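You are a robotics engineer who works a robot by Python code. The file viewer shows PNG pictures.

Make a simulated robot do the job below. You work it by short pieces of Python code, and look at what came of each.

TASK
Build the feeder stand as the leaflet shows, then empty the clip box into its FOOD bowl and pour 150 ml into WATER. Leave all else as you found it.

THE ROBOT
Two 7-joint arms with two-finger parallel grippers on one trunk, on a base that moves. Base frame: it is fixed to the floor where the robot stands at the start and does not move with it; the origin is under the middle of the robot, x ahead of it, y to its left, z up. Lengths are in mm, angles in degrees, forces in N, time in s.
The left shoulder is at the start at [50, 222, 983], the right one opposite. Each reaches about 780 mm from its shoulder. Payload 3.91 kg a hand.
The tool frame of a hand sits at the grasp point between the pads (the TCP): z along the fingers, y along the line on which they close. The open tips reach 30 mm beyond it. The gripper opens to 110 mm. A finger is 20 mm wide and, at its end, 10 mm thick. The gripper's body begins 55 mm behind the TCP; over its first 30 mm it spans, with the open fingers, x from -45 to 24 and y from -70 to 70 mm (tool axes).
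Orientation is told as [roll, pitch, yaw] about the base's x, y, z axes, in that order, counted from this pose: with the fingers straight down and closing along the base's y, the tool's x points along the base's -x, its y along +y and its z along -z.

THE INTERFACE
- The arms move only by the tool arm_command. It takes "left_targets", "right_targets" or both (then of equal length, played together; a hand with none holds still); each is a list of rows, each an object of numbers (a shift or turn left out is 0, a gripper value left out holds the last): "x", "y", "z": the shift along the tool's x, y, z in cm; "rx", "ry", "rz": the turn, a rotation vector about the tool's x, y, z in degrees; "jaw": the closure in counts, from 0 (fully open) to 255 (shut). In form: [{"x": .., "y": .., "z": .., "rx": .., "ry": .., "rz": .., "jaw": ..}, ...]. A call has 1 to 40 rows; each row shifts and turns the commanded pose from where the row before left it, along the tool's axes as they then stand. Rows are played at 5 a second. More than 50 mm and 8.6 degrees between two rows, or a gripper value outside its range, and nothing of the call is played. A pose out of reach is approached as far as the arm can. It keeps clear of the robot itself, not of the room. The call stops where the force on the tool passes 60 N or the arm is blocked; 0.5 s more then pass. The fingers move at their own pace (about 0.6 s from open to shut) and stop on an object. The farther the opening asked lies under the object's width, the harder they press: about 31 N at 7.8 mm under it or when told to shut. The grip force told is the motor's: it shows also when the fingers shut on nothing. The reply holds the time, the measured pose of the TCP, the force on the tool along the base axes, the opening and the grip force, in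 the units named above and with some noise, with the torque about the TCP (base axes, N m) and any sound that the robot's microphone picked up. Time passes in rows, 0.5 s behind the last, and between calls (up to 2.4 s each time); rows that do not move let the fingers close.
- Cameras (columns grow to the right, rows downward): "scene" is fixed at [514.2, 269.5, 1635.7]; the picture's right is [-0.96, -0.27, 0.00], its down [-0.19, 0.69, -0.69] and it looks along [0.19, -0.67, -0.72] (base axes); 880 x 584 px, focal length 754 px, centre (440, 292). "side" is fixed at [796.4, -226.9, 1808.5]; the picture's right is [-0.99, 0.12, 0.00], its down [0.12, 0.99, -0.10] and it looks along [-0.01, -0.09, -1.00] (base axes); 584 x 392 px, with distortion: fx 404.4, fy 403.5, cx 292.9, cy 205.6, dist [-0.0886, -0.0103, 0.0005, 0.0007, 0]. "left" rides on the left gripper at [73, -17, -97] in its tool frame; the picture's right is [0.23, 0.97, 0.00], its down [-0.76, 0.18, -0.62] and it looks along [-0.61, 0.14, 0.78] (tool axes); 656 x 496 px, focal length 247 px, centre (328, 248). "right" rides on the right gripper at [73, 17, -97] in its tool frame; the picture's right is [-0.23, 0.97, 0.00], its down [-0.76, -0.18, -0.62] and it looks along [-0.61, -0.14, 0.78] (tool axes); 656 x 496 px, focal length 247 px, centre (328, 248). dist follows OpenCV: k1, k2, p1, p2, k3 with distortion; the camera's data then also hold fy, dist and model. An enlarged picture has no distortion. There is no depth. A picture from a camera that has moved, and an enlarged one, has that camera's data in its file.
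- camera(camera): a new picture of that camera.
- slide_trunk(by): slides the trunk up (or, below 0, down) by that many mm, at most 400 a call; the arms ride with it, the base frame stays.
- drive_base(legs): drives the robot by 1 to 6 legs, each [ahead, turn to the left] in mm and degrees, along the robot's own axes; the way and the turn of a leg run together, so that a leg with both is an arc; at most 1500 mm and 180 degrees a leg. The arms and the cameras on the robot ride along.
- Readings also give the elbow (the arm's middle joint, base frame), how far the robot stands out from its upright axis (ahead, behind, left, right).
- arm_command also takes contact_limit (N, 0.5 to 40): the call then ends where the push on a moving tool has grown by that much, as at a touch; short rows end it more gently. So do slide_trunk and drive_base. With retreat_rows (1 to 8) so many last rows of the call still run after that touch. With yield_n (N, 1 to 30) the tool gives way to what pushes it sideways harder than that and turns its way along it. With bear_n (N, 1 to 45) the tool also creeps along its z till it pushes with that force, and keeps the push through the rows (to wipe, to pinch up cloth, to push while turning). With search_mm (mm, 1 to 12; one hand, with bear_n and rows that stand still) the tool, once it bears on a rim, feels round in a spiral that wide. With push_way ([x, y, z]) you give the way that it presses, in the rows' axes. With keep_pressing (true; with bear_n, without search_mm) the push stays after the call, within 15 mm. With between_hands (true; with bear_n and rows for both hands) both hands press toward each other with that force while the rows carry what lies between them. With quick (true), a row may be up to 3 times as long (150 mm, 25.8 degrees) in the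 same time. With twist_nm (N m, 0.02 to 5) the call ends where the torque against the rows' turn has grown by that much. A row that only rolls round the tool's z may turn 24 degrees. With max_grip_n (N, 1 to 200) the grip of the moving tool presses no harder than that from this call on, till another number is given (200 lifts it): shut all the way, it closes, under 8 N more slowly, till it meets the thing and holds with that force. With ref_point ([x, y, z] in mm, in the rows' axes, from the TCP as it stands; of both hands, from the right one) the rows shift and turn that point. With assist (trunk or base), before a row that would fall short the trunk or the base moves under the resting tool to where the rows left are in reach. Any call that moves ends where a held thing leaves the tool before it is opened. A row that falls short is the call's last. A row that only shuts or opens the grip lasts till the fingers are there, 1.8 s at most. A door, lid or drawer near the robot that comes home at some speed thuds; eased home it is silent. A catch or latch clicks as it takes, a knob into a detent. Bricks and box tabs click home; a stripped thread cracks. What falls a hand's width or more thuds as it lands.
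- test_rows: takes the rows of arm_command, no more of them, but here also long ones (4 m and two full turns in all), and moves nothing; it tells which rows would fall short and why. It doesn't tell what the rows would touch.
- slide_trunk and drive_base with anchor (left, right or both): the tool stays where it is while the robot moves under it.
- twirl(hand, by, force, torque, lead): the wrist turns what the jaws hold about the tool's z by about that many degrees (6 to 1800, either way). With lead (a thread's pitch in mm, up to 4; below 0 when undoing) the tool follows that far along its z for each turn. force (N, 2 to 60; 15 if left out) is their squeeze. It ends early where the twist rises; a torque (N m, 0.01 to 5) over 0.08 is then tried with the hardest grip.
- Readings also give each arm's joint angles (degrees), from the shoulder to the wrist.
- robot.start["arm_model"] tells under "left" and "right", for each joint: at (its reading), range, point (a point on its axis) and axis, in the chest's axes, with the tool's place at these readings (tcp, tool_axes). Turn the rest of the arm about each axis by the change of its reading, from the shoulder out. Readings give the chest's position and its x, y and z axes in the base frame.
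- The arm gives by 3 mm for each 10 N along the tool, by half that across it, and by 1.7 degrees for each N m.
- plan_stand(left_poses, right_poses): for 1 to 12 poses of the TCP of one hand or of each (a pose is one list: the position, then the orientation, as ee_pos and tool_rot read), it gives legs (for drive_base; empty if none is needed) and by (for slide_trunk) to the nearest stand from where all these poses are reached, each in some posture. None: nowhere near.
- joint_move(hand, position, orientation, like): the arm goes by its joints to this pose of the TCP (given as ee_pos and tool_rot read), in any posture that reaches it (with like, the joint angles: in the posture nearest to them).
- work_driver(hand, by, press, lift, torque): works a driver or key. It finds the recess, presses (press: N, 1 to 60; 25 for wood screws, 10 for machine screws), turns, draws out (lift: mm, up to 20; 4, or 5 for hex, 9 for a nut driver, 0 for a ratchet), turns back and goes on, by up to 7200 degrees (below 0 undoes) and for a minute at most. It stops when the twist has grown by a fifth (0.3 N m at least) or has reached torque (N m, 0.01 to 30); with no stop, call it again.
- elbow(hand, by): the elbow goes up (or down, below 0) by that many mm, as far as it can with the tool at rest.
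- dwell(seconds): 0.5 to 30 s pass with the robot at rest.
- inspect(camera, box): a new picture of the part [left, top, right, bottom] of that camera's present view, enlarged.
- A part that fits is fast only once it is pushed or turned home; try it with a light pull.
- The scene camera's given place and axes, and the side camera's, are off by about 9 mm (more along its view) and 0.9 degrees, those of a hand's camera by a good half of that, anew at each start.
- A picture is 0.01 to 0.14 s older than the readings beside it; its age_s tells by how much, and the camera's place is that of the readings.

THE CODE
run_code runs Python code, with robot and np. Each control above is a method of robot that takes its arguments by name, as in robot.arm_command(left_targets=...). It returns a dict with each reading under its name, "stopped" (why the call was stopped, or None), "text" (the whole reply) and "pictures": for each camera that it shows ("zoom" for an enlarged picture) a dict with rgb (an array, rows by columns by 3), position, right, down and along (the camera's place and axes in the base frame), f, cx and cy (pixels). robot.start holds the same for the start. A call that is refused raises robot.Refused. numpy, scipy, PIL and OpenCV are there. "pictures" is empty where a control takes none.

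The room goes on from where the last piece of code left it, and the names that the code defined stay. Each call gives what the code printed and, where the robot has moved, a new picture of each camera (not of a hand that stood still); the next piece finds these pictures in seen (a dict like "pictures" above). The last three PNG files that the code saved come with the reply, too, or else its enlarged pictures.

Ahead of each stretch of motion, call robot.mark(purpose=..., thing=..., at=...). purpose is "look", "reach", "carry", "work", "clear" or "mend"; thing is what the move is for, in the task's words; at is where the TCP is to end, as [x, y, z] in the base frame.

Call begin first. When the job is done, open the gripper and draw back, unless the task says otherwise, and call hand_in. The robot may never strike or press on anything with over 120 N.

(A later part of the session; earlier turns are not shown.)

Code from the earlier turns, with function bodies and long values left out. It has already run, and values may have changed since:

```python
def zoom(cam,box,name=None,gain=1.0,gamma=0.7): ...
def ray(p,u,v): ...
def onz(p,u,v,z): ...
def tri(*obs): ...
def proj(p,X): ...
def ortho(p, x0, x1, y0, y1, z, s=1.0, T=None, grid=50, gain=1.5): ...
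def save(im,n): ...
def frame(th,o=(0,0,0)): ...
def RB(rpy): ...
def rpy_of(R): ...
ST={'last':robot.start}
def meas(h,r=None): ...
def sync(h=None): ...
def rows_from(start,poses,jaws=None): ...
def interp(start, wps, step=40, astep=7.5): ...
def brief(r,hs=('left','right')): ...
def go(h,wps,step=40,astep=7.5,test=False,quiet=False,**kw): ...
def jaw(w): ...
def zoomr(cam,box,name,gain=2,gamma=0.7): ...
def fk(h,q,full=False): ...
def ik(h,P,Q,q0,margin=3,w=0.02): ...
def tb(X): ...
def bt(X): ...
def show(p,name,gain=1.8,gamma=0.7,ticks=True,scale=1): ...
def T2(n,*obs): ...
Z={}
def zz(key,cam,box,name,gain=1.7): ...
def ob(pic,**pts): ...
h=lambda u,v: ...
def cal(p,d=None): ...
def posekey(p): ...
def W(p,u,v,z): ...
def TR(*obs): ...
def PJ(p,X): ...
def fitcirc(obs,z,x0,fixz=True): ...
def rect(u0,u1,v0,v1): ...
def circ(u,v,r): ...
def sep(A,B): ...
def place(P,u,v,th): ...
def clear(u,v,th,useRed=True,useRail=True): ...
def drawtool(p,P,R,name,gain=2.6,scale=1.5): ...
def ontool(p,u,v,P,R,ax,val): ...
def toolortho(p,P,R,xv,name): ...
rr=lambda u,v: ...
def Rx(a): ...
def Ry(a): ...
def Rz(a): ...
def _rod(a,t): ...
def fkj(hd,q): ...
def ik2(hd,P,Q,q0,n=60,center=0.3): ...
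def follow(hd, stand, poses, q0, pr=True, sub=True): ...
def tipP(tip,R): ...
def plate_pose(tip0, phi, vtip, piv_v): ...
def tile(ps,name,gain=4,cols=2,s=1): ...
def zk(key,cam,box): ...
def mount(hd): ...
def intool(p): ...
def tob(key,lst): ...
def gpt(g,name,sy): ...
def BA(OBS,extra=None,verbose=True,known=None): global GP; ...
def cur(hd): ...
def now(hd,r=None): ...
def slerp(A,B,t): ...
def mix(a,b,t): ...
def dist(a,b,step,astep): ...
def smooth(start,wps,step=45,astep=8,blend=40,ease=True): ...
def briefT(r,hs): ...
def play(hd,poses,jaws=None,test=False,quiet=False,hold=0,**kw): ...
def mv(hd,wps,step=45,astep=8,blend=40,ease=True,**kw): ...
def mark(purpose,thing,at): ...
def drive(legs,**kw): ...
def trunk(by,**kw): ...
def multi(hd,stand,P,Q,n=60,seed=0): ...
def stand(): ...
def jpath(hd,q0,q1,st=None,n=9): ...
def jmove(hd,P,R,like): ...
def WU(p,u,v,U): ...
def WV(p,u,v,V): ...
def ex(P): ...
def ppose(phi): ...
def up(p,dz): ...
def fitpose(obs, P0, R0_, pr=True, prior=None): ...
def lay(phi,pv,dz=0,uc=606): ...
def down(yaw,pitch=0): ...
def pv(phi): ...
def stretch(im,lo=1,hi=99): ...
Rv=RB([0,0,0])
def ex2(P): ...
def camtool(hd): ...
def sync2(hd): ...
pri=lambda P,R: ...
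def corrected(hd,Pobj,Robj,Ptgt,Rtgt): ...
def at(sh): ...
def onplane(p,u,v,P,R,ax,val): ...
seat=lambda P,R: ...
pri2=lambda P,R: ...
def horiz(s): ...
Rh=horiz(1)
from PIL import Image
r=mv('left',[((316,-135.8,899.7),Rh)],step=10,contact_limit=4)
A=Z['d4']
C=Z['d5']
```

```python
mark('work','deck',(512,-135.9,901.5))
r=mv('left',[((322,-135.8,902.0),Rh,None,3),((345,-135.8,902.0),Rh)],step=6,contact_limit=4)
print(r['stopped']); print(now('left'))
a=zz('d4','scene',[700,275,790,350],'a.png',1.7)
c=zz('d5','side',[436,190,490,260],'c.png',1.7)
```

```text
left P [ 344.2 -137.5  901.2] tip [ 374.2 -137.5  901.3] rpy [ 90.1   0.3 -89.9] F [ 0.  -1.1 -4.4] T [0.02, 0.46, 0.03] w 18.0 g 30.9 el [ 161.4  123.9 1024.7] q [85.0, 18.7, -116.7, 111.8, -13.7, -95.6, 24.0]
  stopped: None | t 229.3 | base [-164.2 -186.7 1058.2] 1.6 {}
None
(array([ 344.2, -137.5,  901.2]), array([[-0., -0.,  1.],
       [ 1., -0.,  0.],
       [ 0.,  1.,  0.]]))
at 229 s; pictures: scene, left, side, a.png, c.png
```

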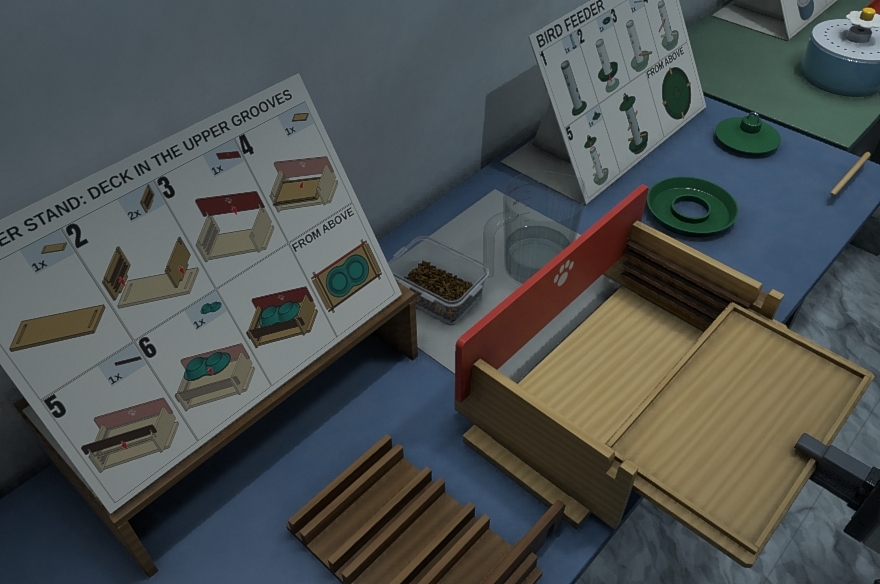

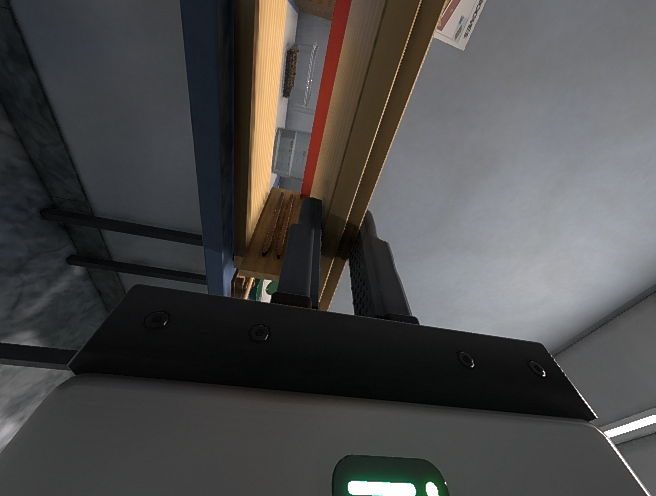

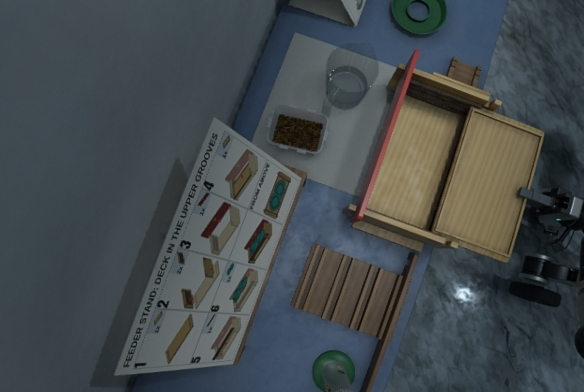

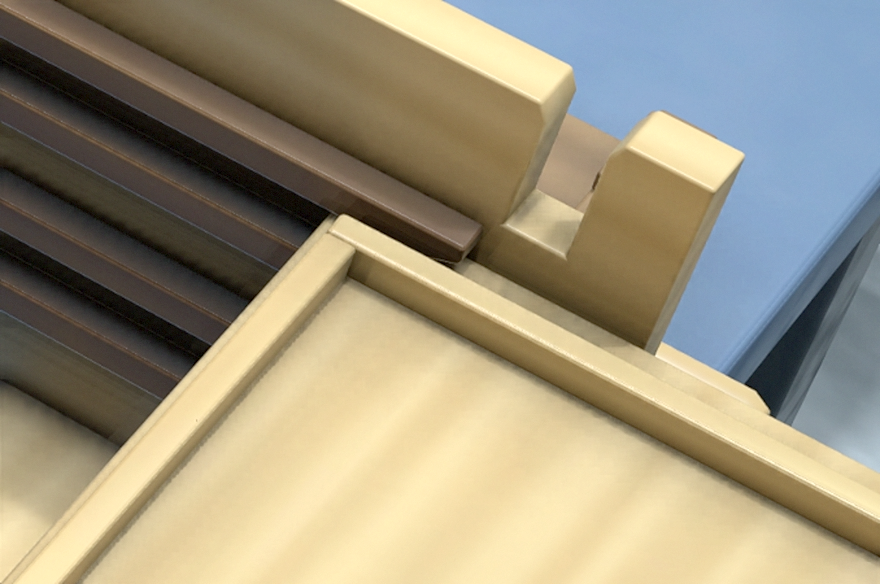

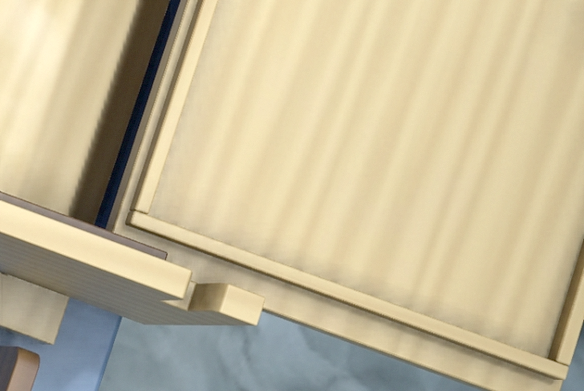

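```python
r=mv('left',[((516,-135.6,902.0),Rh)],step=10,contact_limit=5)
print(r['stopped']); print(now('left')); print(r['text'][:600])
a=zz('d4','scene',[590,210,810,370],'a.png',1.5)
c=zz('d5','side',[340,50,510,270],'c.png',1.4)
```

```text
left P [ 513.7 -135.5  900.6] tip [ 543.7 -135.5  900.6] rpy [ 90.    0.1 -90.1] F [-3.4 -0.2 -4.2] T [-0.03, 0.47, -0.03] w 18.0 g 30.5 el [ 172.4   78.4 1022.9] q [83.5, 9.8, -112.8, 69.7, -12.1, -62.0, 28.1]
  stopped: None | t 236.5 | base [-164.3 -186.8 1061.4] 1.6 {}
None
(array([ 513.7, -135.5,  900.6]), array([[ 0., -0.,  1.],
       [ 1., -0., -0.],
       [ 0.,  1.,  0.]]))
clock: 236.5
left_ee_pos: [396.2, -353.9, 900.6]
left_tool_rot: [90.0, 0.1, -117.1]
left_force: [-3.1, 1.3, -4.2]
left_wrist_torque: [0.19, 0.43, -0.03]
left_grip_width: 18.0
left_gripper_force: 30.5
left_joint angles: [83.5, 9.8, -112.8, 69.7, -12.1, -62.0, 28.1]
left_elbow: [189.2, -8.4, 1022.9]
right_ee_pos: [-117.4, -625.3, 1079.5]
right_tool_rot: [0.2, 0.0, -27.0]
right_force: [-0.4, 0.1, -1.5]
right_wrist_torque: [0.0, -0.02, -0.02]
right_grip_width: 40.9
right_gripper_force: 29.8
right_joint angles: [167.5, 76.1, -138.2, 99.5, 110.2, -115.2, 22.4]
right_elbow: [-374.4, -591.3, 1137.1]
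l
at 237 s; pictures: scene, left, side, a.png, c.png
```

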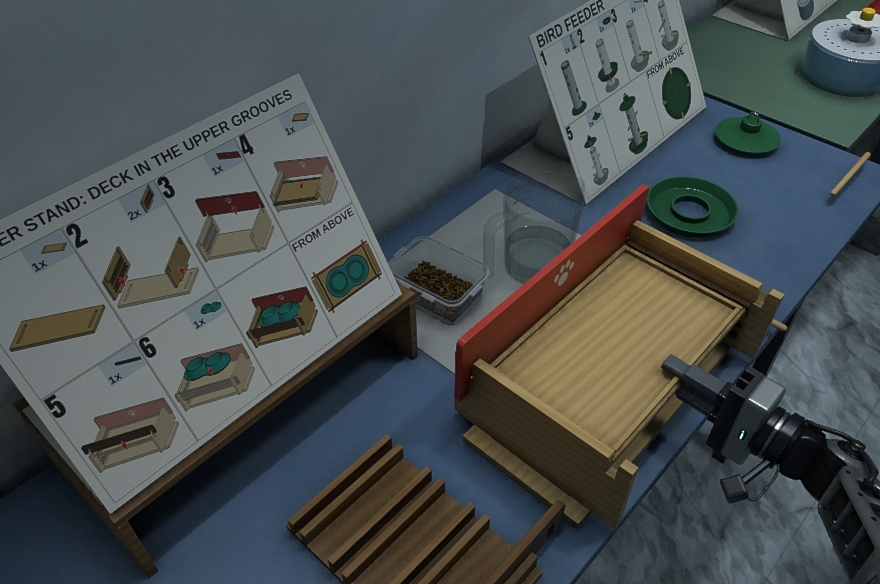

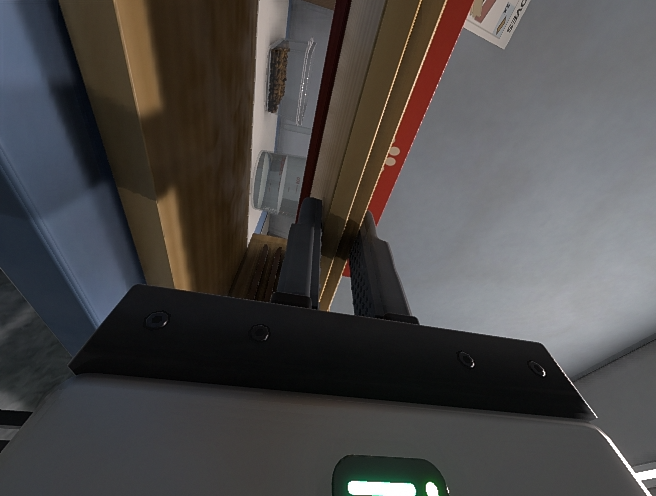

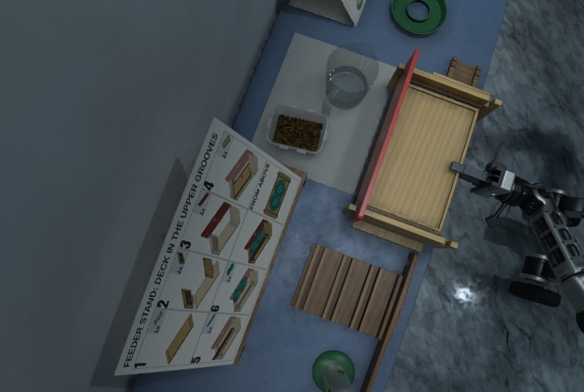

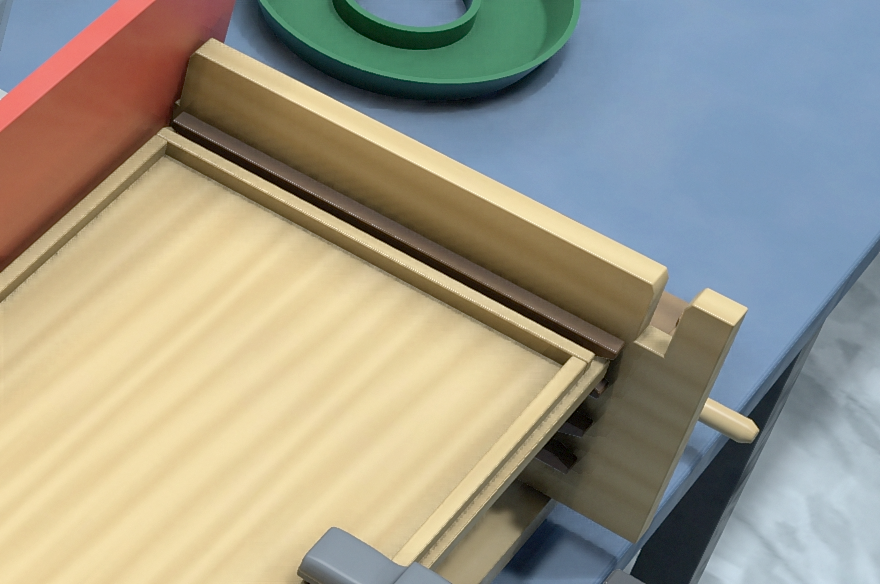

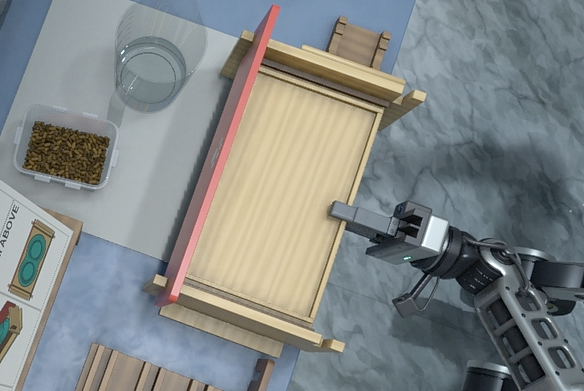

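```python
a=zz('j1','left',[235,135,335,225],'a.png',1.8)
b=zz('j2','left',[240,30,350,135],'b.png',1.8)
```

```text
at 237 s; pictures: a.png, b.png
```

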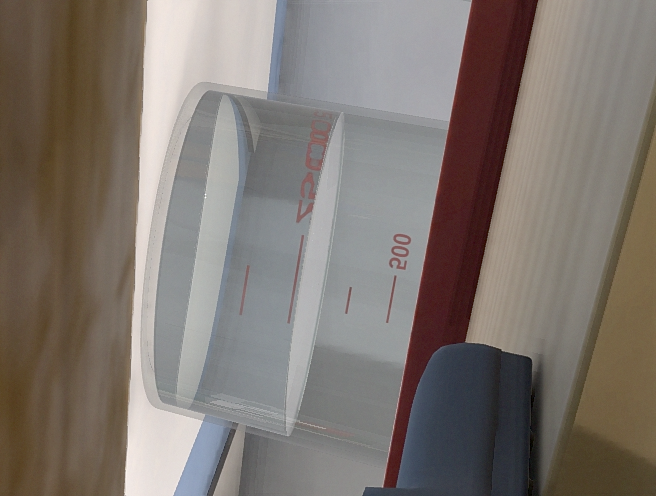

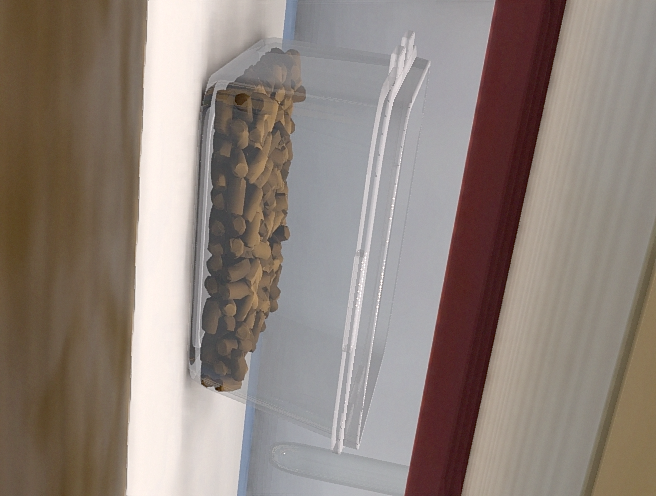

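```python
zk('j3','left',[245,145,295,190]); zk('j4','left',[245,180,295,225]); zk('j5','left',[262,32,322,80]); zk('j6','left',[258,85,318,133])
import inspect as _ins
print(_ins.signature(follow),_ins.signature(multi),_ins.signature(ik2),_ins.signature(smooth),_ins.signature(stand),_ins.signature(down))
print(stand())
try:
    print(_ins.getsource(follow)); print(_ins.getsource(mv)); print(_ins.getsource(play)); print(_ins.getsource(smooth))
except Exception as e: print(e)
Rr=down(-90)
print(np.round(Rr,2))
wps=[((505,-135.5,901),Rh,jaw(30),5),((455,-135.5,903),Rh,jaw(30),25),((330,20,990),down(-90) if False else Rh@Rx(45),jaw(34),90),((203,268,1000),Rr,jaw(36))]
print(np.round(Rh@Rx(45),2), np.round(Rh@Rx(90),2))
rr=robot.camera(camera='right')['pictures']['right']; Image.fromarray(rr['rgb']).save('right.png')
```

```text
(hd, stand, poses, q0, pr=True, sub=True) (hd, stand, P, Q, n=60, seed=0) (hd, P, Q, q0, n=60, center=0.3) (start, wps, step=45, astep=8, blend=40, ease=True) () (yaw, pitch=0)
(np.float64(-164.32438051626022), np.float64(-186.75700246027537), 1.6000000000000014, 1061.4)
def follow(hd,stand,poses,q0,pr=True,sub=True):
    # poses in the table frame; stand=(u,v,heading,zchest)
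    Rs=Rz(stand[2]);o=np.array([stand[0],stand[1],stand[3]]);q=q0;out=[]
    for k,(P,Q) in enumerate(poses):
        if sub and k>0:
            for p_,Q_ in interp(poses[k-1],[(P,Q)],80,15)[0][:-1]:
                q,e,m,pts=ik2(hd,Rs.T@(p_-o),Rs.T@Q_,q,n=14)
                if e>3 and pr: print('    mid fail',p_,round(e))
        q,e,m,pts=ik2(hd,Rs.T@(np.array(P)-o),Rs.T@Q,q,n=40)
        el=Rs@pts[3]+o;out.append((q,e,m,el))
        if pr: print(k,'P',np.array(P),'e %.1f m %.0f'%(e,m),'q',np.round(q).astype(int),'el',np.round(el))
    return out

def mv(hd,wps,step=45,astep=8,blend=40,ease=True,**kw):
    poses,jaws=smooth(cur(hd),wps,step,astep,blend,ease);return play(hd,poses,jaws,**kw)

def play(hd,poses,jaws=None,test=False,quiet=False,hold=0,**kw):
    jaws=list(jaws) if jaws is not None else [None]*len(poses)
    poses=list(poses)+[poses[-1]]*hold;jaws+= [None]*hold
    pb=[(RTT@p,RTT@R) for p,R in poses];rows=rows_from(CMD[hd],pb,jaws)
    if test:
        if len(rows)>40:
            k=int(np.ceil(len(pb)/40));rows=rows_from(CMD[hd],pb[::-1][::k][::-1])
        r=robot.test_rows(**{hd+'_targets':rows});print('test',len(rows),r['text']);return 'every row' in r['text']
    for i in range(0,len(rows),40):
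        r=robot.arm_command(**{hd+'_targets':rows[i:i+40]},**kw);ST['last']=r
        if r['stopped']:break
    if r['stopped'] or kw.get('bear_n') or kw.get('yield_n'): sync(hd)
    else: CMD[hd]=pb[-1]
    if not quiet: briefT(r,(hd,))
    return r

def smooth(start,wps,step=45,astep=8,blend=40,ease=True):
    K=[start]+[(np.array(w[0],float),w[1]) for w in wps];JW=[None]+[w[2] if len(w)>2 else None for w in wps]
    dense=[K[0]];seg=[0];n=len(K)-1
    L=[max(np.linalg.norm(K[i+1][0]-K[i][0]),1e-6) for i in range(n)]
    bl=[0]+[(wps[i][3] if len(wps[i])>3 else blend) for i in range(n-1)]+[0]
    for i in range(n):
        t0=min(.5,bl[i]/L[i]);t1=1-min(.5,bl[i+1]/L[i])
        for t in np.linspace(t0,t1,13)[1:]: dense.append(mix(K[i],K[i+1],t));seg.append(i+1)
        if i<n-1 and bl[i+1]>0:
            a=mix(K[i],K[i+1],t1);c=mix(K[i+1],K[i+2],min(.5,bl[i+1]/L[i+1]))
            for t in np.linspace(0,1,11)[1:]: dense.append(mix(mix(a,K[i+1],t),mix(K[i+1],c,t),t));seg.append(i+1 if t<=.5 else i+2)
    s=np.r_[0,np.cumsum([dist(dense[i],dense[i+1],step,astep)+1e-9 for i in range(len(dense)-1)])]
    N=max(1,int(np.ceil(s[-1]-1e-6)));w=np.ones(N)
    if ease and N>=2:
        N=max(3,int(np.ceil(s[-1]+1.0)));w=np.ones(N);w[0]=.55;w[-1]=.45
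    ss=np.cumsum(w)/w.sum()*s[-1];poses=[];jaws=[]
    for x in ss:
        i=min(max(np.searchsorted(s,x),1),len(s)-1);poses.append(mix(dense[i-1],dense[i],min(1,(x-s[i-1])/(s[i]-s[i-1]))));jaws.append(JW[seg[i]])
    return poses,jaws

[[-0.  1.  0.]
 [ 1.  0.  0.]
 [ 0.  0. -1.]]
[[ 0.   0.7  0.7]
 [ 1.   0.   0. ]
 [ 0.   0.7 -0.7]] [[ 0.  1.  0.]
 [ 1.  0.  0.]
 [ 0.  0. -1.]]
at 237 s; pictures: right.png
```

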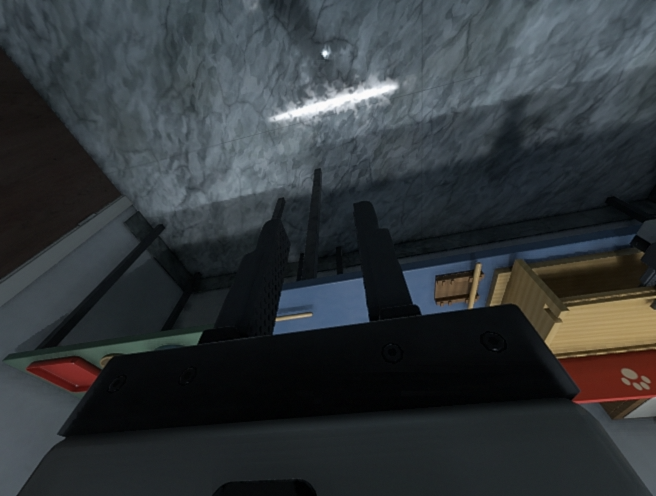

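```python
S0=stand(); qL=np.array(ST['last']['left_joint angles']); qR=np.array(ST['last']['right_joint angles'])
o=follow('left',S0,[(np.array([513.7,-135.5,901]),Rh),(np.array([455,-135.5,903]),Rh),(np.array([330,20,990]),Rh@Rx(45)),(np.array([203,262,1000]),Rr)],qL)
S1=(170,-177.4,1.6,1061)
o2=follow('left',S1,[(np.array([537,270,1000]),Rr),(np.array([537,270,879]),Rr),(np.array([537,270,960]),Rr),(np.array([520,200,1030]),Rr),(np.array([503,-136,1030]),Rr),(np.array([503,-136,945]),Rr),(np.array([503,-136,1000]),Rr),(np.array([480,200,1100]),Rr)],o[-1][0])
o3=follow('right',S1,[(np.array([513,-601,1079]),Rv),(np.array([605,-136,1060]),Rv),(np.array([605,-136,945]),Rv)],qR)
mv('left',wps[:3]+[((203,262,1000),Rr,jaw(36))],test=True)
```

```text
0 P [ 513.7 -135.5  901. ] e 0.0 m 34 q [  82   11 -111   70  -13  -62   27] el [ 171.   81. 1015.]
1 P [ 455.  -135.5  903. ] e 0.0 m 37 q [  82   16 -110   87  -14  -74   24] el [ 165.  111. 1015.]
2 P [330  20 990] e 0.0 m 23 q [ 110   54 -100  121   61  -72  -18] el [  53.  271. 1124.]
3 P [ 203  262 1000] e 0.0 m 7 q [ 124   79 -105   98   99 -108  -72] el [ -63.  327. 1099.]
0 P [ 537  270 1000] e 0.0 m 8 q [ 127   79 -108   98  100 -107  -72] el [ 270.  336. 1102.]
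1 P [537 270 879] e 0.0 m 26 q [ 114   83 -114  104   92  -89  -72] el [ 257.  341. 1075.]
2 P [537 270 960] e 0.0 m 13 q [ 121   81 -108  101   97 -102  -72] el [ 264.  339. 1089.]
3 P [ 520  200 1030] e 0.0 m 6 q [ 133   75 -108  108  108 -109  -57] el [ 281.  330. 1123.]
4 P [ 503 -136 1030] e 0.0 m 31 q [ 130   21 -101  108  126  -84  -11] el [ 432.  143. 1240.]
5 P [ 503 -136  945] e 0.0 m 29 q [ 122   20 -108  115  116  -74   -6] el [ 456.  139. 1208.]
6 P [ 503 -136 1000] e 0.0 m 33 q [ 127   21 -103  111  123  -80   -9] el [ 441.  143. 1228.]
7 P [ 480  200 1100] e 0.0 m 0 q [ 160   72 -125  106  118 -115  -57] el [ 255.  325. 1160.]
0 P [ 513 -601 1079] e 0.0 m 0 q [ 167   76 -138  100  110 -115   23] el [ 267. -683. 1141.]
1 P [ 605 -136 1060] e 0.0 m 26 q [ 129    3 -110   72  132  -89   63] el [ 461. -386. 1244.]
2 P [ 605 -136  945] e 0.0 m 27 q [ 119    4 -114   83  122  -75   70] el [ 491. -394. 1198.]
test 14 every row is in reach
at 237 s; pictures: scene, side
```

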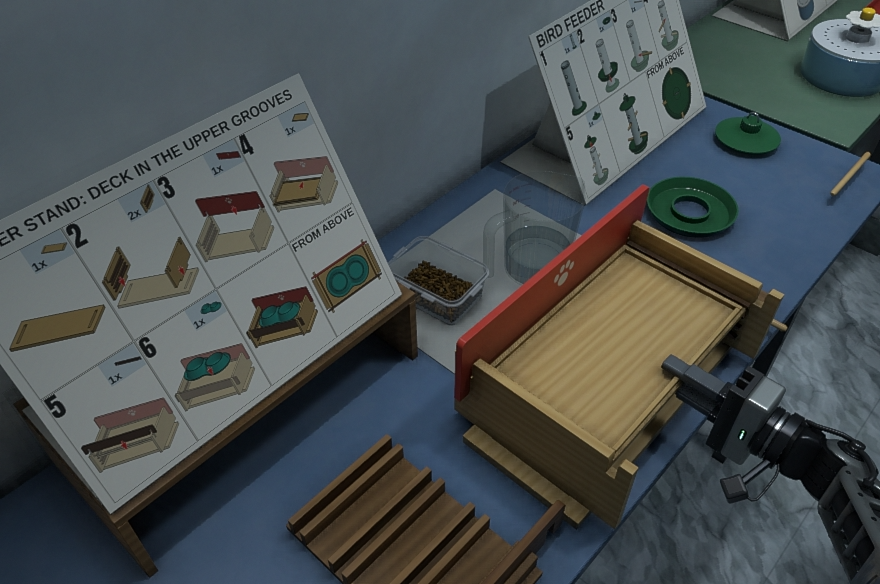

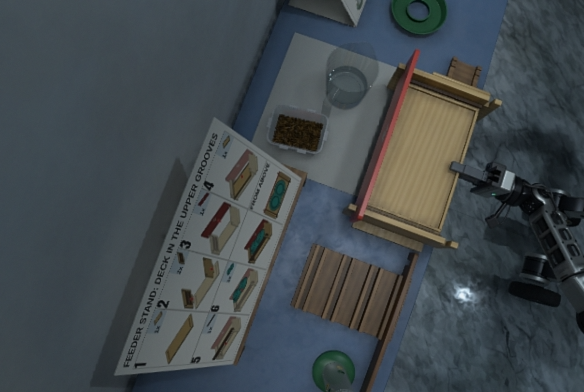

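```python
sync2('left') if False else None
mark('clear','deck',(450,-135.5,903))
P0=np.array([514.0,-135.6,901.5])
r=play('left',[(P0,Rh),(P0,Rh)],[jaw(32),jaw(32)],quiet=True)
print(r['left_grip_width'], r['stopped'])
mark('reach','front rail',(203,262,950))
r=mv('left',[((455,-135.5,903),Rh,jaw(34),22),((330,20,960),Rh@Rx(45),jaw(34),90),((203,262,950),Rr,jaw(34))])
a=zz('d6','scene',[590,210,810,370],'a.png',1.5)
c=zz('d7','side',[340,50,510,270],'c.png',1.4)
```

```text
32.2 None
left P [199.  260.3 947.1] tip [199.2 260.2 917.1] rpy [  0.3  -0.2 -90. ] F [-0.7 -0.8 -0.3] T [-0.0, -0.04, 0.03] w 33.6 g 0.0 el [ -74.3  331.4 1084.7] q [118.5, 82.3, -106.8, 102.4, 96.2, -100.1, -71.6]
  stopped: None | t 241.2 | base [-164.2 -186.7 1059.2] 1.6 {}
at 241 s; pictures: scene, left, side, a.png, c.png
```

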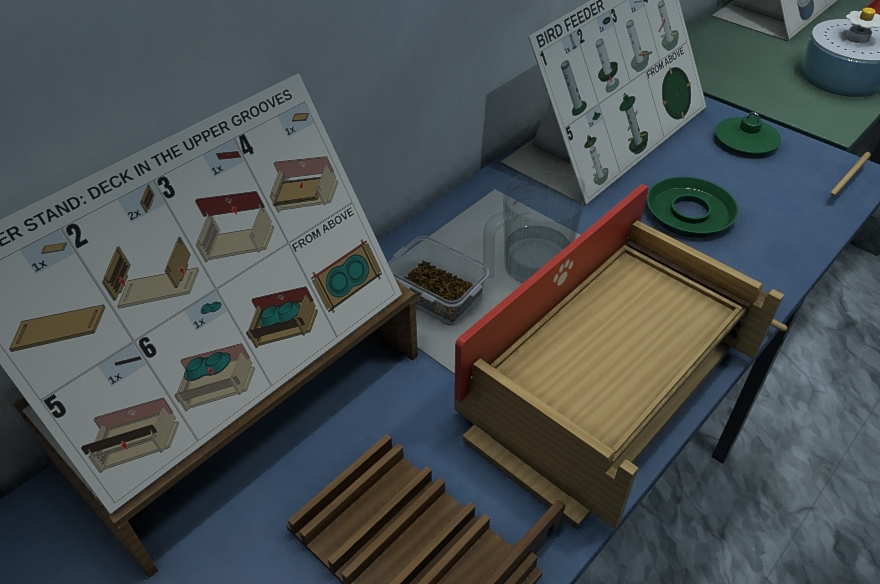

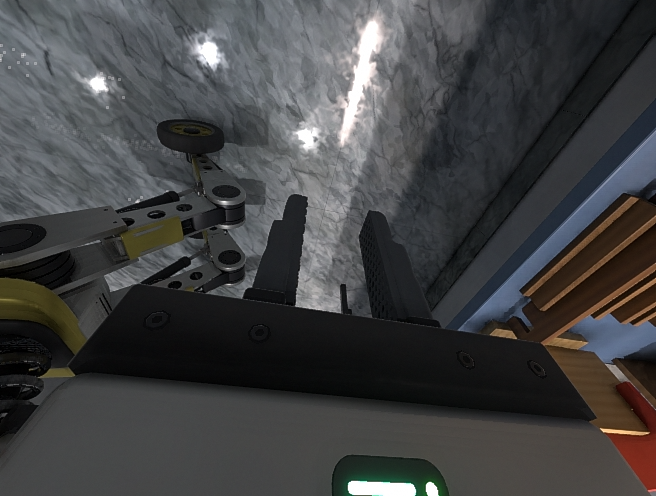

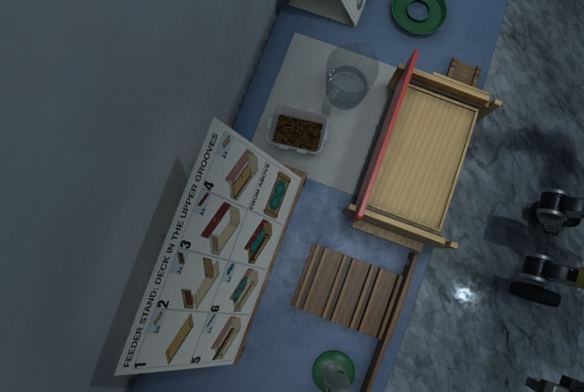

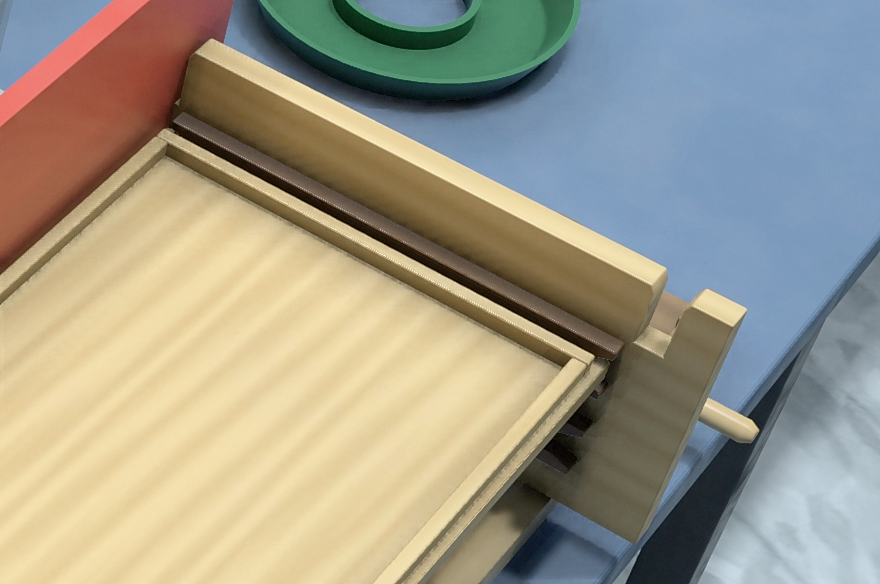

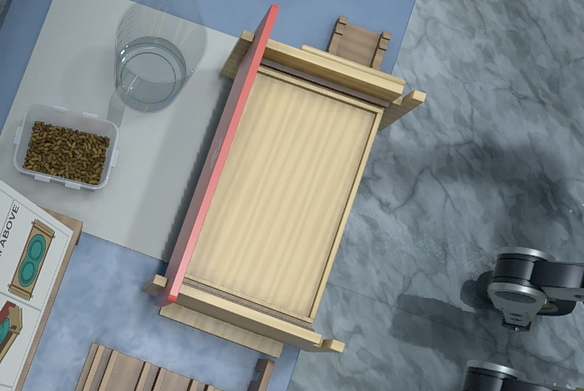

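```python
a=zz('e1','scene',[470,345,650,490],'a.png',1.6)
b=zz('e2','side',[345,185,465,255],'b.png',1.4)
c=zz('e3','side',[395,65,505,135],'c.png',1.4)
zk('e4','scene',[500,480,590,584]); zk('e5','side',[385,240,435,290]); zk('e6','side',[340,340,400,392])
```

```text
at 241 s; pictures: a.png, b.png, c.png
```

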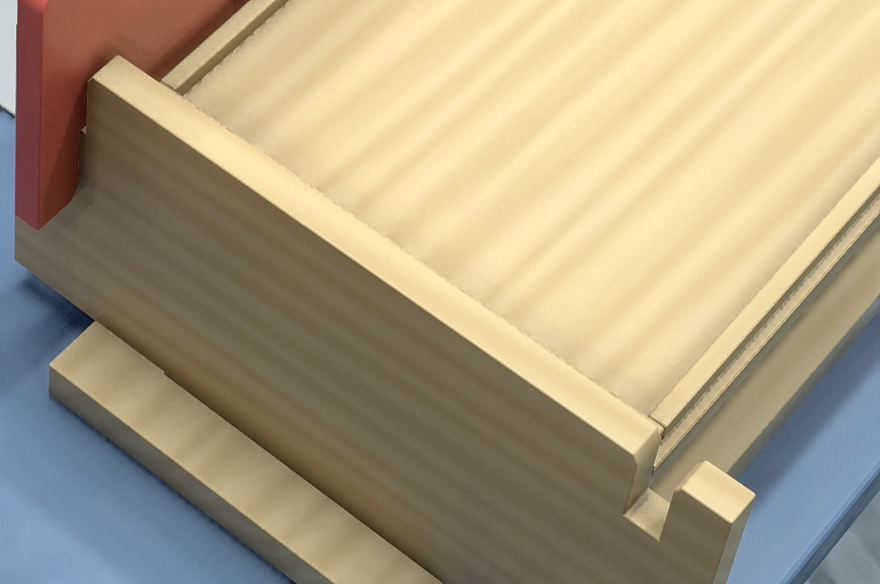

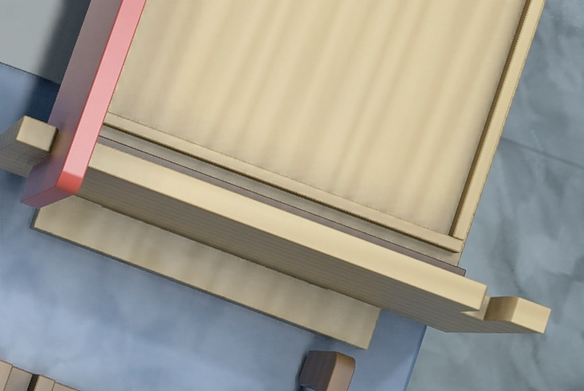

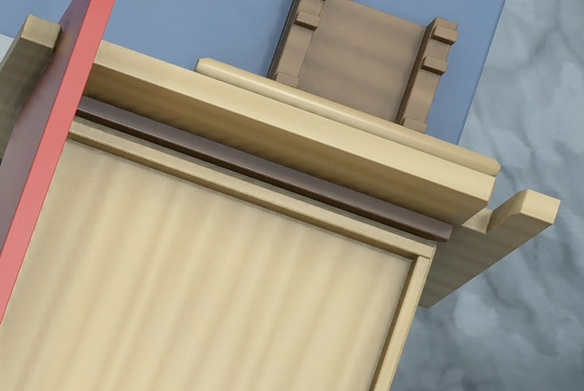

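```python
D=Z['d6']
print('rim inner top rear right',W(D,165,137,909.3),'floor',W(D,165,156,901.2))
print('rim inner top front right',TR((D,570,358),(Z['e3'],418,256)),W(D,570,358,909.3))
print('rim inner top front left',W(Z['e2'],452,237,909.3), TR((Z['e2'],452,237),(Z['e1'],650,416)))
print('rim inner rear left', W(Z['e1'],163,82,909.3), W(Z['e2'],106,113,909.3))
print('left notch floor outer', [WV(Z['e1'],*q,41.3) for q in [(624,513),(659,541)]], 'horn top',[W(Z['e1'],*q,937.5) for q in [(755,494),(733,522),(706,462)]])
print('right notch floor inner', [WV(D,*q,-301) for q in [(633,341),(664,357)]], 'horn top',[W(D,*q,937.5) for q in [(747,308),(729,326),(706,289)]])
tile([Z['e4'],Z['e5'],Z['e6']],'a.png',gain=1.8,cols=2)
show(Z['e4'],'a.png',1.8,0.8,False);show(Z['e5'],'b.png',1.6,0.8,False);show(Z['e6'],'c.png',1.6,0.8,False)
```

```text
rim inner top rear right [ 696.  -283.2  909.3] floor [ 693.8 -282.2  901.2]
rim inner top front right (array([ 523. , -281.4,  908.8]), [0.2, 0.2]) [ 523.  -280.6  909.3]
rim inner top front left [522.8   9.6 909.3] (array([522.4,   9.2, 908.8]), [0.3, 0.3])
rim inner rear left [698.2   9.6 909.3] [692.2  10.6 909.3]
left notch floor outer [array([509.5,  41.3, 911.9]), array([498. ,  41.3, 910.6])] horn top [array([481.6,  28.9, 937.5]), array([481.3,  39.8, 937.5]), array([496.3,  29.3, 937.5])]
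right notch floor inner [array([ 509.6, -301. ,  911.8]), array([ 497.7, -301. ,  911.9])] horn top [array([ 481.7, -315.2,  937.5]), array([ 482.4, -302.6,  937.5]), array([ 496.5, -314.4,  937.5])]
Traceback (most recent call last):
  File "code139", line 9, in <module>
    tile([Z['e4'],Z['e5'],Z['e6']],'a.png',gain=1.8,cols=2)
    ~~~~^^^^^^^^^^^^^^^^^^^^^^^^^^^^^^^^^^^^^^^^^^^^^^^^^^^
  File "code47", line 5, in tile
    save(np.vstack([np.hstack(ims[i:i+cols]) for i in range(0,len(ims),cols)]),name)
                    ~~~~~~~~~^^^^^^^^^^^^^^^
ValueError: all the input array dimensions except for the concatenation axis must match exactly, but along dimension 0, the array at index 0 has size 584 and the array at index 1 has size 391
at 241 s; pictures: none, as the robot has not moved
```

```python
show(Z['e4'],'a.png',1.8,0.8,False);show(Z['e5'],'b.png',1.6,0.8,False);show(Z['e6'],'c.png',1.6,0.8,False)
```

```text
at 241 s; pictures: a.png, b.png, c.png
```

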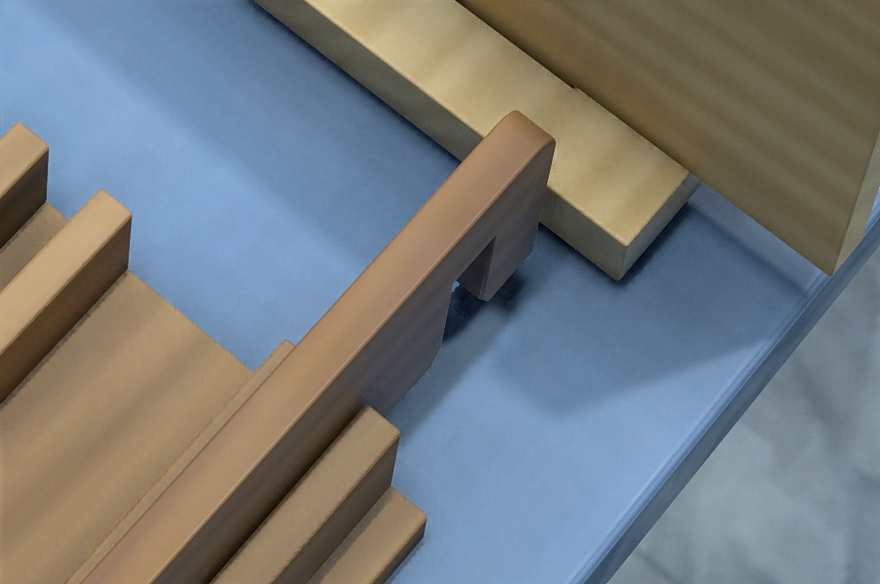

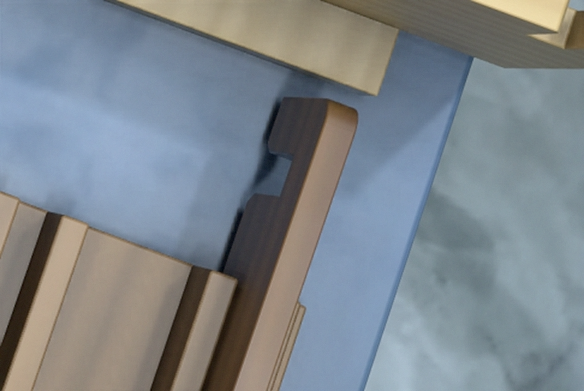

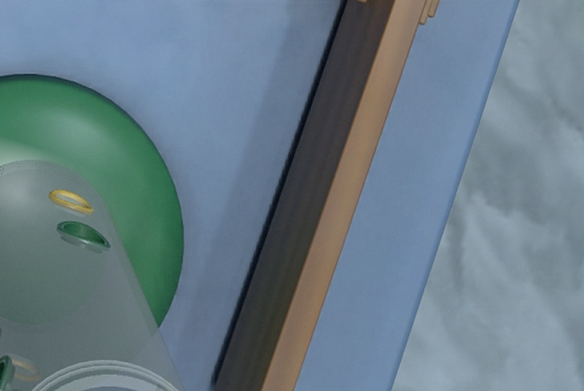

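```python
A=Z['e4'];B=Z['e5'];C=Z['e6']
print('top edges scene',[W(A,*q,863) for q in [(513,113),(554,143),(80,584),(135,584)]])
print('top edges side',[W(B,*q,863) for q in [(330,105),(357,118),(233,391),(262,391)]],[W(C,*q,863) for q in [(390,0),(419,10),(262,391),(295,391)]])
print('notch',[WU(A,*q,532) for q in [(494,237),(452,284),(485,299),(441,345)]])
print('end',[WU(A,*q,532) for q in [(548,180),(533,250)]])
mark('reach','front rail',(537,270,948))
r=drive([[337,0]])
print(stand(), now('left'), now('right'), r['right_grip_width'])
```

```text
top edges scene [array([540.2,  77.8, 863. ]), array([530.2,  77.6, 863. ]), array([541.7, 209.5, 863. ]), array([534.2, 202.6, 863. ])]
top edges side [array([541.6,  75.6, 863. ]), array([532.7,  76.5, 863. ]), array([541.8, 165.9, 863. ]), array([533.7, 162.9, 863. ])] [array([543.9, 285.7, 863. ]), array([534.2, 285.4, 863. ]), array([542.8, 413.5, 863. ]), array([533. , 409.9, 863. ])]
notch [array([532. ,  91.5, 841.4]), array([532. , 105.6, 841.8]), array([532. ,  89.8, 812.2]), array([532. , 105.1, 814.8])]
end [array([532. ,  72.8, 839. ]), array([532. ,  72.5, 808.7])]
left P [532.3 271.4 947. ] tip [532.4 271.4 917. ] rpy [  0.3  -0.1 -89.9] F [-0.2  0.4  0.2] T [0.01, 0.03, 0.04] w 33.6 g 0.1 el [ 258.   339.4 1083. ] q [118.5, 82.2, -106.8, 102.4, 96.1, -100.2, -71.5]
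right P [ 512.8 -600.3 1078.7] tip [ 512.8 -600.3 1048.7] rpy [0.1 0.1 0.2] F [-0.4 -0.2 -1.3] T [0.01, -0.0, 0.0] w 40.9 g 30.1 el [ 268.1 -679.  1141. ] q [167.5, 75.9, -138.1, 99.3, 110.3, -115.3, 22.4]
  stopped: None | t 243.5 | base [ 169.4 -178.2 1059.5] 1.5 {}
(np.float64(169.3760174817969), np.float64(-178.23090276943), 1.5, 1059.5) (array([532.3, 271.4, 947. ]), array([[-0.,  1.,  0.],
       [ 1.,  0., -0.],
       [-0.,  0., -1.]])) (array([ 512.8, -600.3, 1078.7]), array([[-1., -0., -0.],
       [-0.,  1.,  0.],
       [ 0.,  0., -1.]])) 40.9
at 243 s; pictures: scene, right, left, side
```

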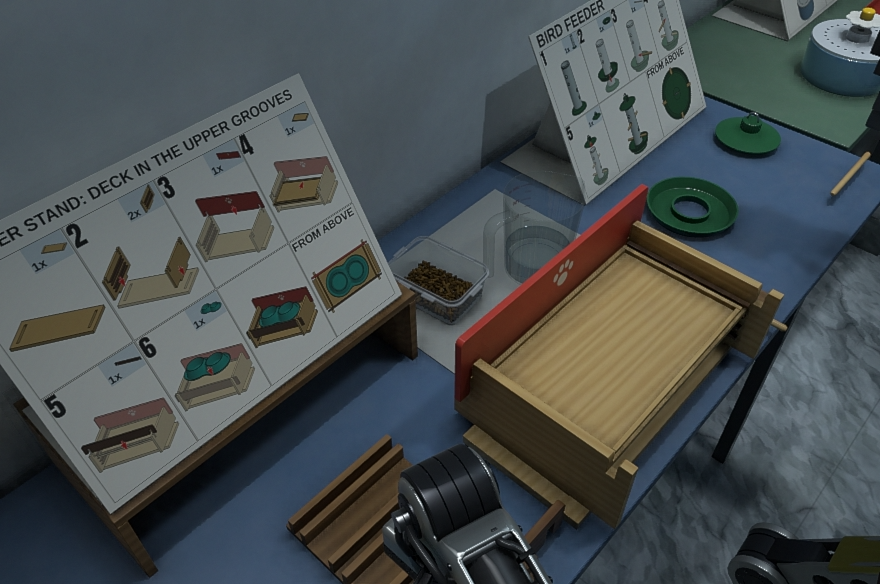

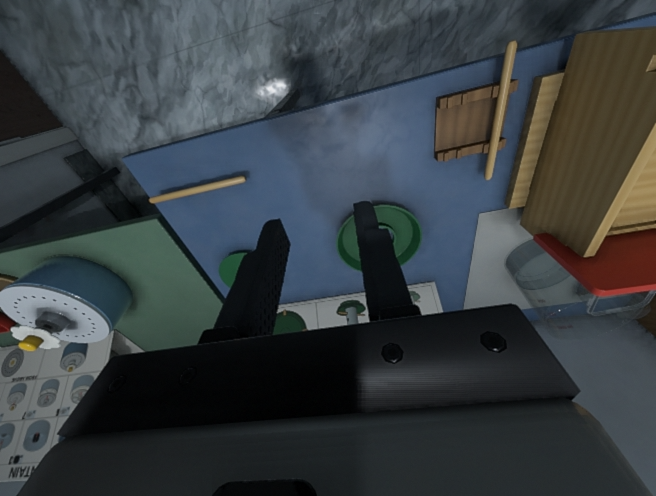

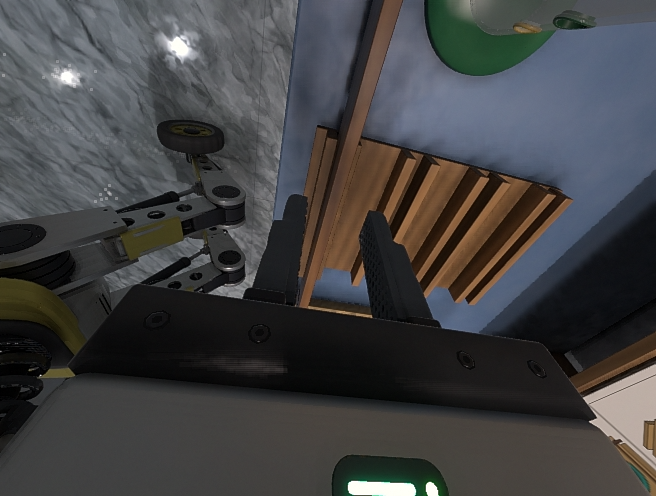

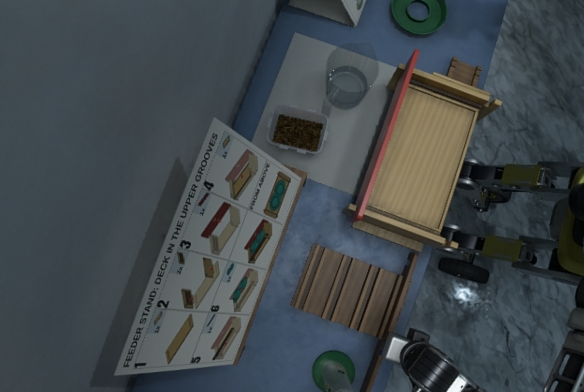

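```python
print(cur('left'))
mark('reach','front rail',(537.8,270,875))
r=mv('left',[((538.5,270.3,905),Rr,jaw(34),15),((538.5,270.3,876.5),Rr,jaw(30))],step=30,contact_limit=None) if False else mv('left',[((538.5,270.3,905),Rr,jaw(34),15),((538.5,270.3,876.5),Rr,jaw(30))],step=25)
print(now('left'))
```

```text
(array([532.3, 271.4, 947. ]), array([[-0.,  1.,  0.],
       [ 1.,  0., -0.],
       [-0.,  0., -1.]]))
left P [539.3 270.  876.5] tip [539.4 270.  846.5] rpy [  0.2   0.  -89.8] F [-0.2 -0.4 -0.2] T [0.0, 0.0, 0.02] w 30.2 g 0.2 el [ 258.6  345.8 1071.3] q [109.7, 82.6, -110.2, 103.2, 92.2, -88.5, -71.5]
  stopped: None | t 244.8 | base [ 169.9 -178.2 1060.2] 1.5 {}
(array([539.3, 270. , 876.5]), array([[-0.,  1.,  0.],
       [ 1.,  0.,  0.],
       [ 0.,  0., -1.]]))
at 245 s; pictures: scene, left, side
```

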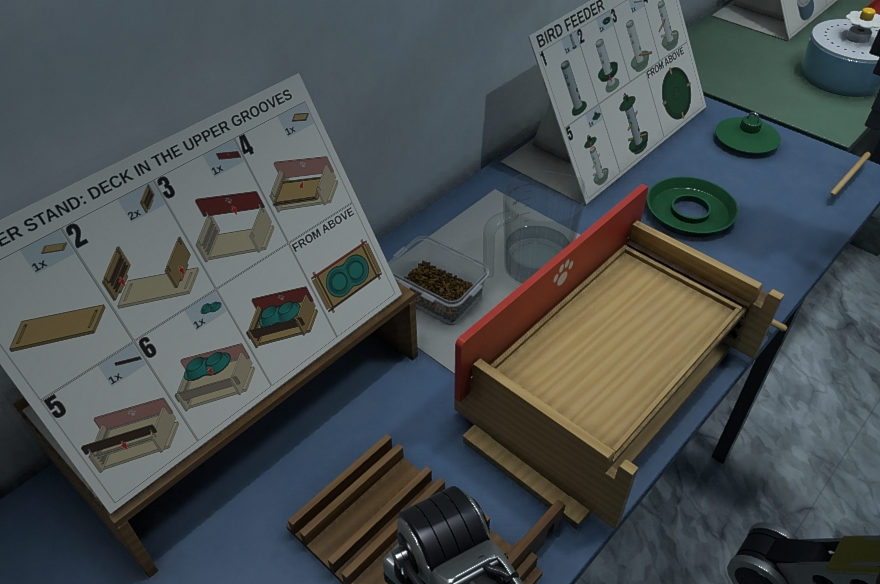

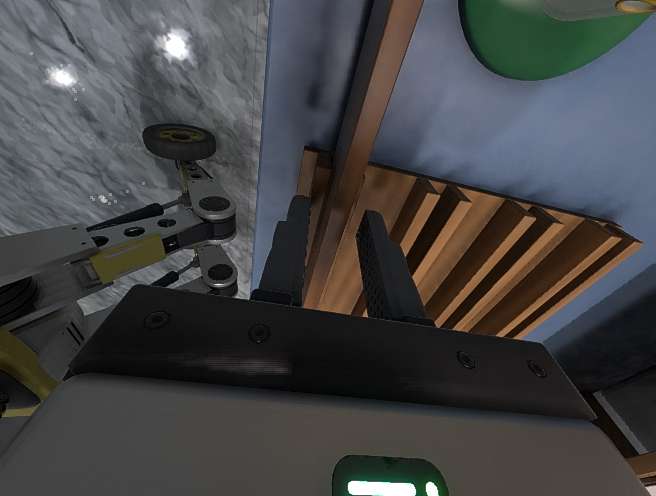

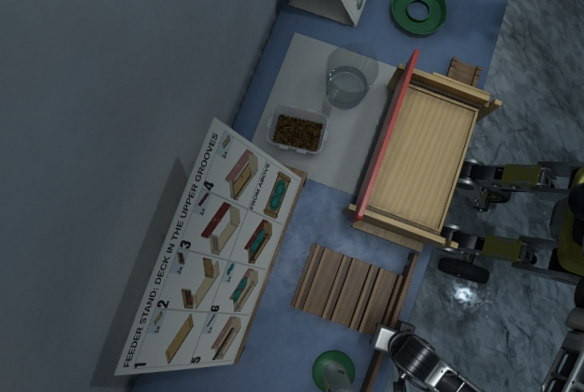

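```python
Pg=np.array([537.3,270.3,875.0])
r=play('left',[(Pg,Rr),(Pg,Rr),(Pg,Rr)],[jaw(24),255,255],max_grip_n=200)
mark('carry','front rail',(503.6,-136.3,1005))
r=mv('left',[((537.3,270.3,935),Rr)],step=25)
```

```text
left P [536.  270.4 875.9] tip [536.2 270.4 845.9] rpy [  0.2   0.  -89.8] F [-0.2 -1.1  0.9] T [-0.0, 0.03, 0.0] w 9.3 g 31.2 el [ 258.6  340.3 1073.2] q [109.6, 82.8, -110.2, 103.4, 92.1, -88.4, -71.4]
  stopped: None | t 245.6 | base [ 170.  -178.3 1060.2] 1.5 {}
left P [539.2 269.7 934.5] tip [539.4 269.7 904.5] rpy [  0.3   0.  -89.8] F [-0.5  0.2 -1.8] T [0.01, 0.02, 0.0] w 9.3 g 31.0 el [ 260.5  339.1 1080.4] q [113.9, 81.7, -104.3, 102.1, 95.2, -98.1, -71.4]
  stopped: None | t 246.9 | base [ 169.9 -178.2 1060.2] 1.5 {}
at 247 s; pictures: scene, left, side
```

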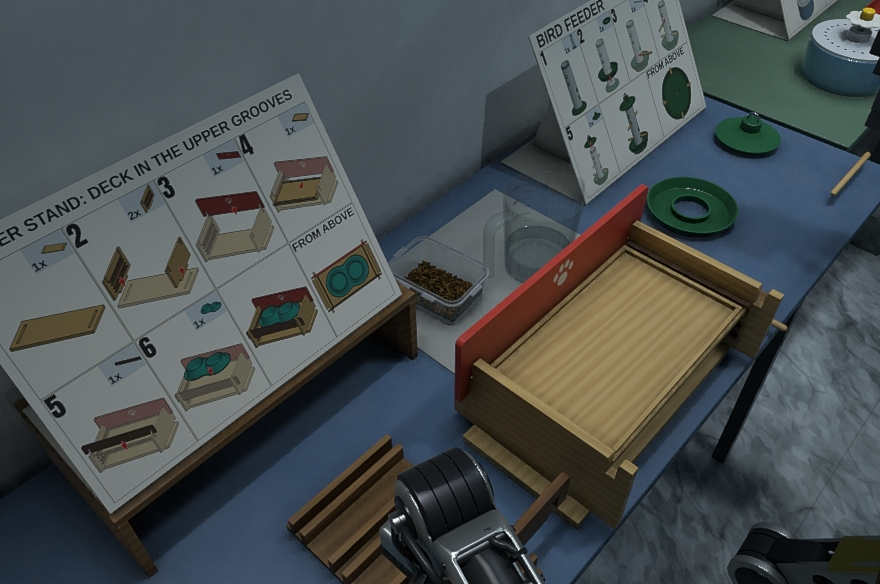

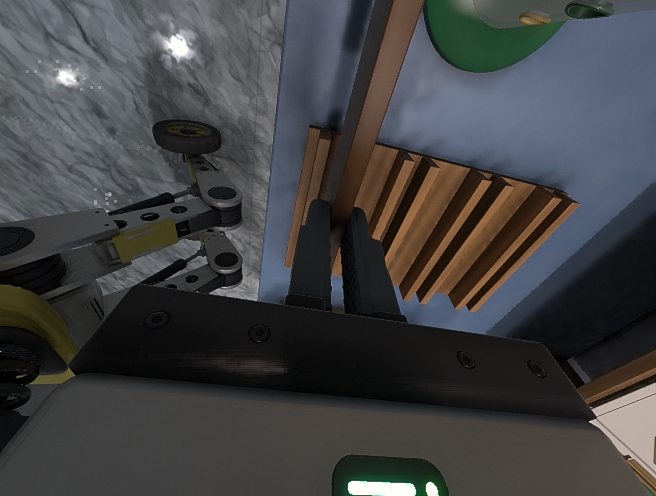

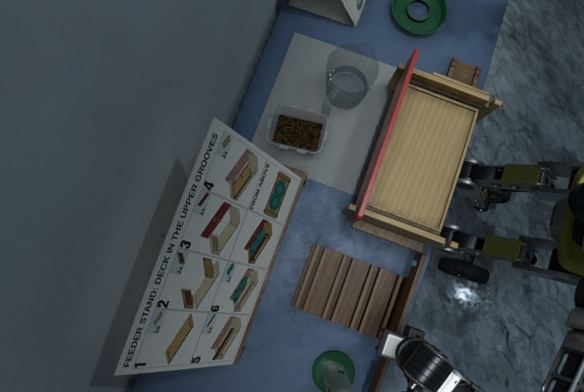

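```python
wps=[((530,268,1024),Rr,None,22),((503.6,-136.3,1022),Rr,None,12),((503.6,-136.3,1008),Rr)]
if mv('left',wps,step=40,test=True):
    r=mv('left',wps,step=40)
    a=zz('f1','scene',[580,420,670,500],'a.png',1.8)
    b=zz('f2','scene',[735,235,825,325],'b.png',1.8)
    zk('f3','side',[425,220,485,270]);zk('f4','side',[475,70,535,125])
```

```text
test 14 every row is in reach
left P [ 506.9 -137.4 1007.1] tip [ 506.8 -137.4  977.1] rpy [ -0.2   0.  -89.8] F [ 0.3  0.4 -1.5] T [0.04, -0.0, 0.0] w 9.3 g 31.2 el [ 454.   145.3 1204.9] q [121.4, 21.6, -96.4, 108.5, 119.6, -86.5, -7.3]
  stopped: None | t 250.3 | base [ 169.9 -178.2 1060.1] 1.5 {}
at 250 s; pictures: scene, left, side, a.png, b.png
```

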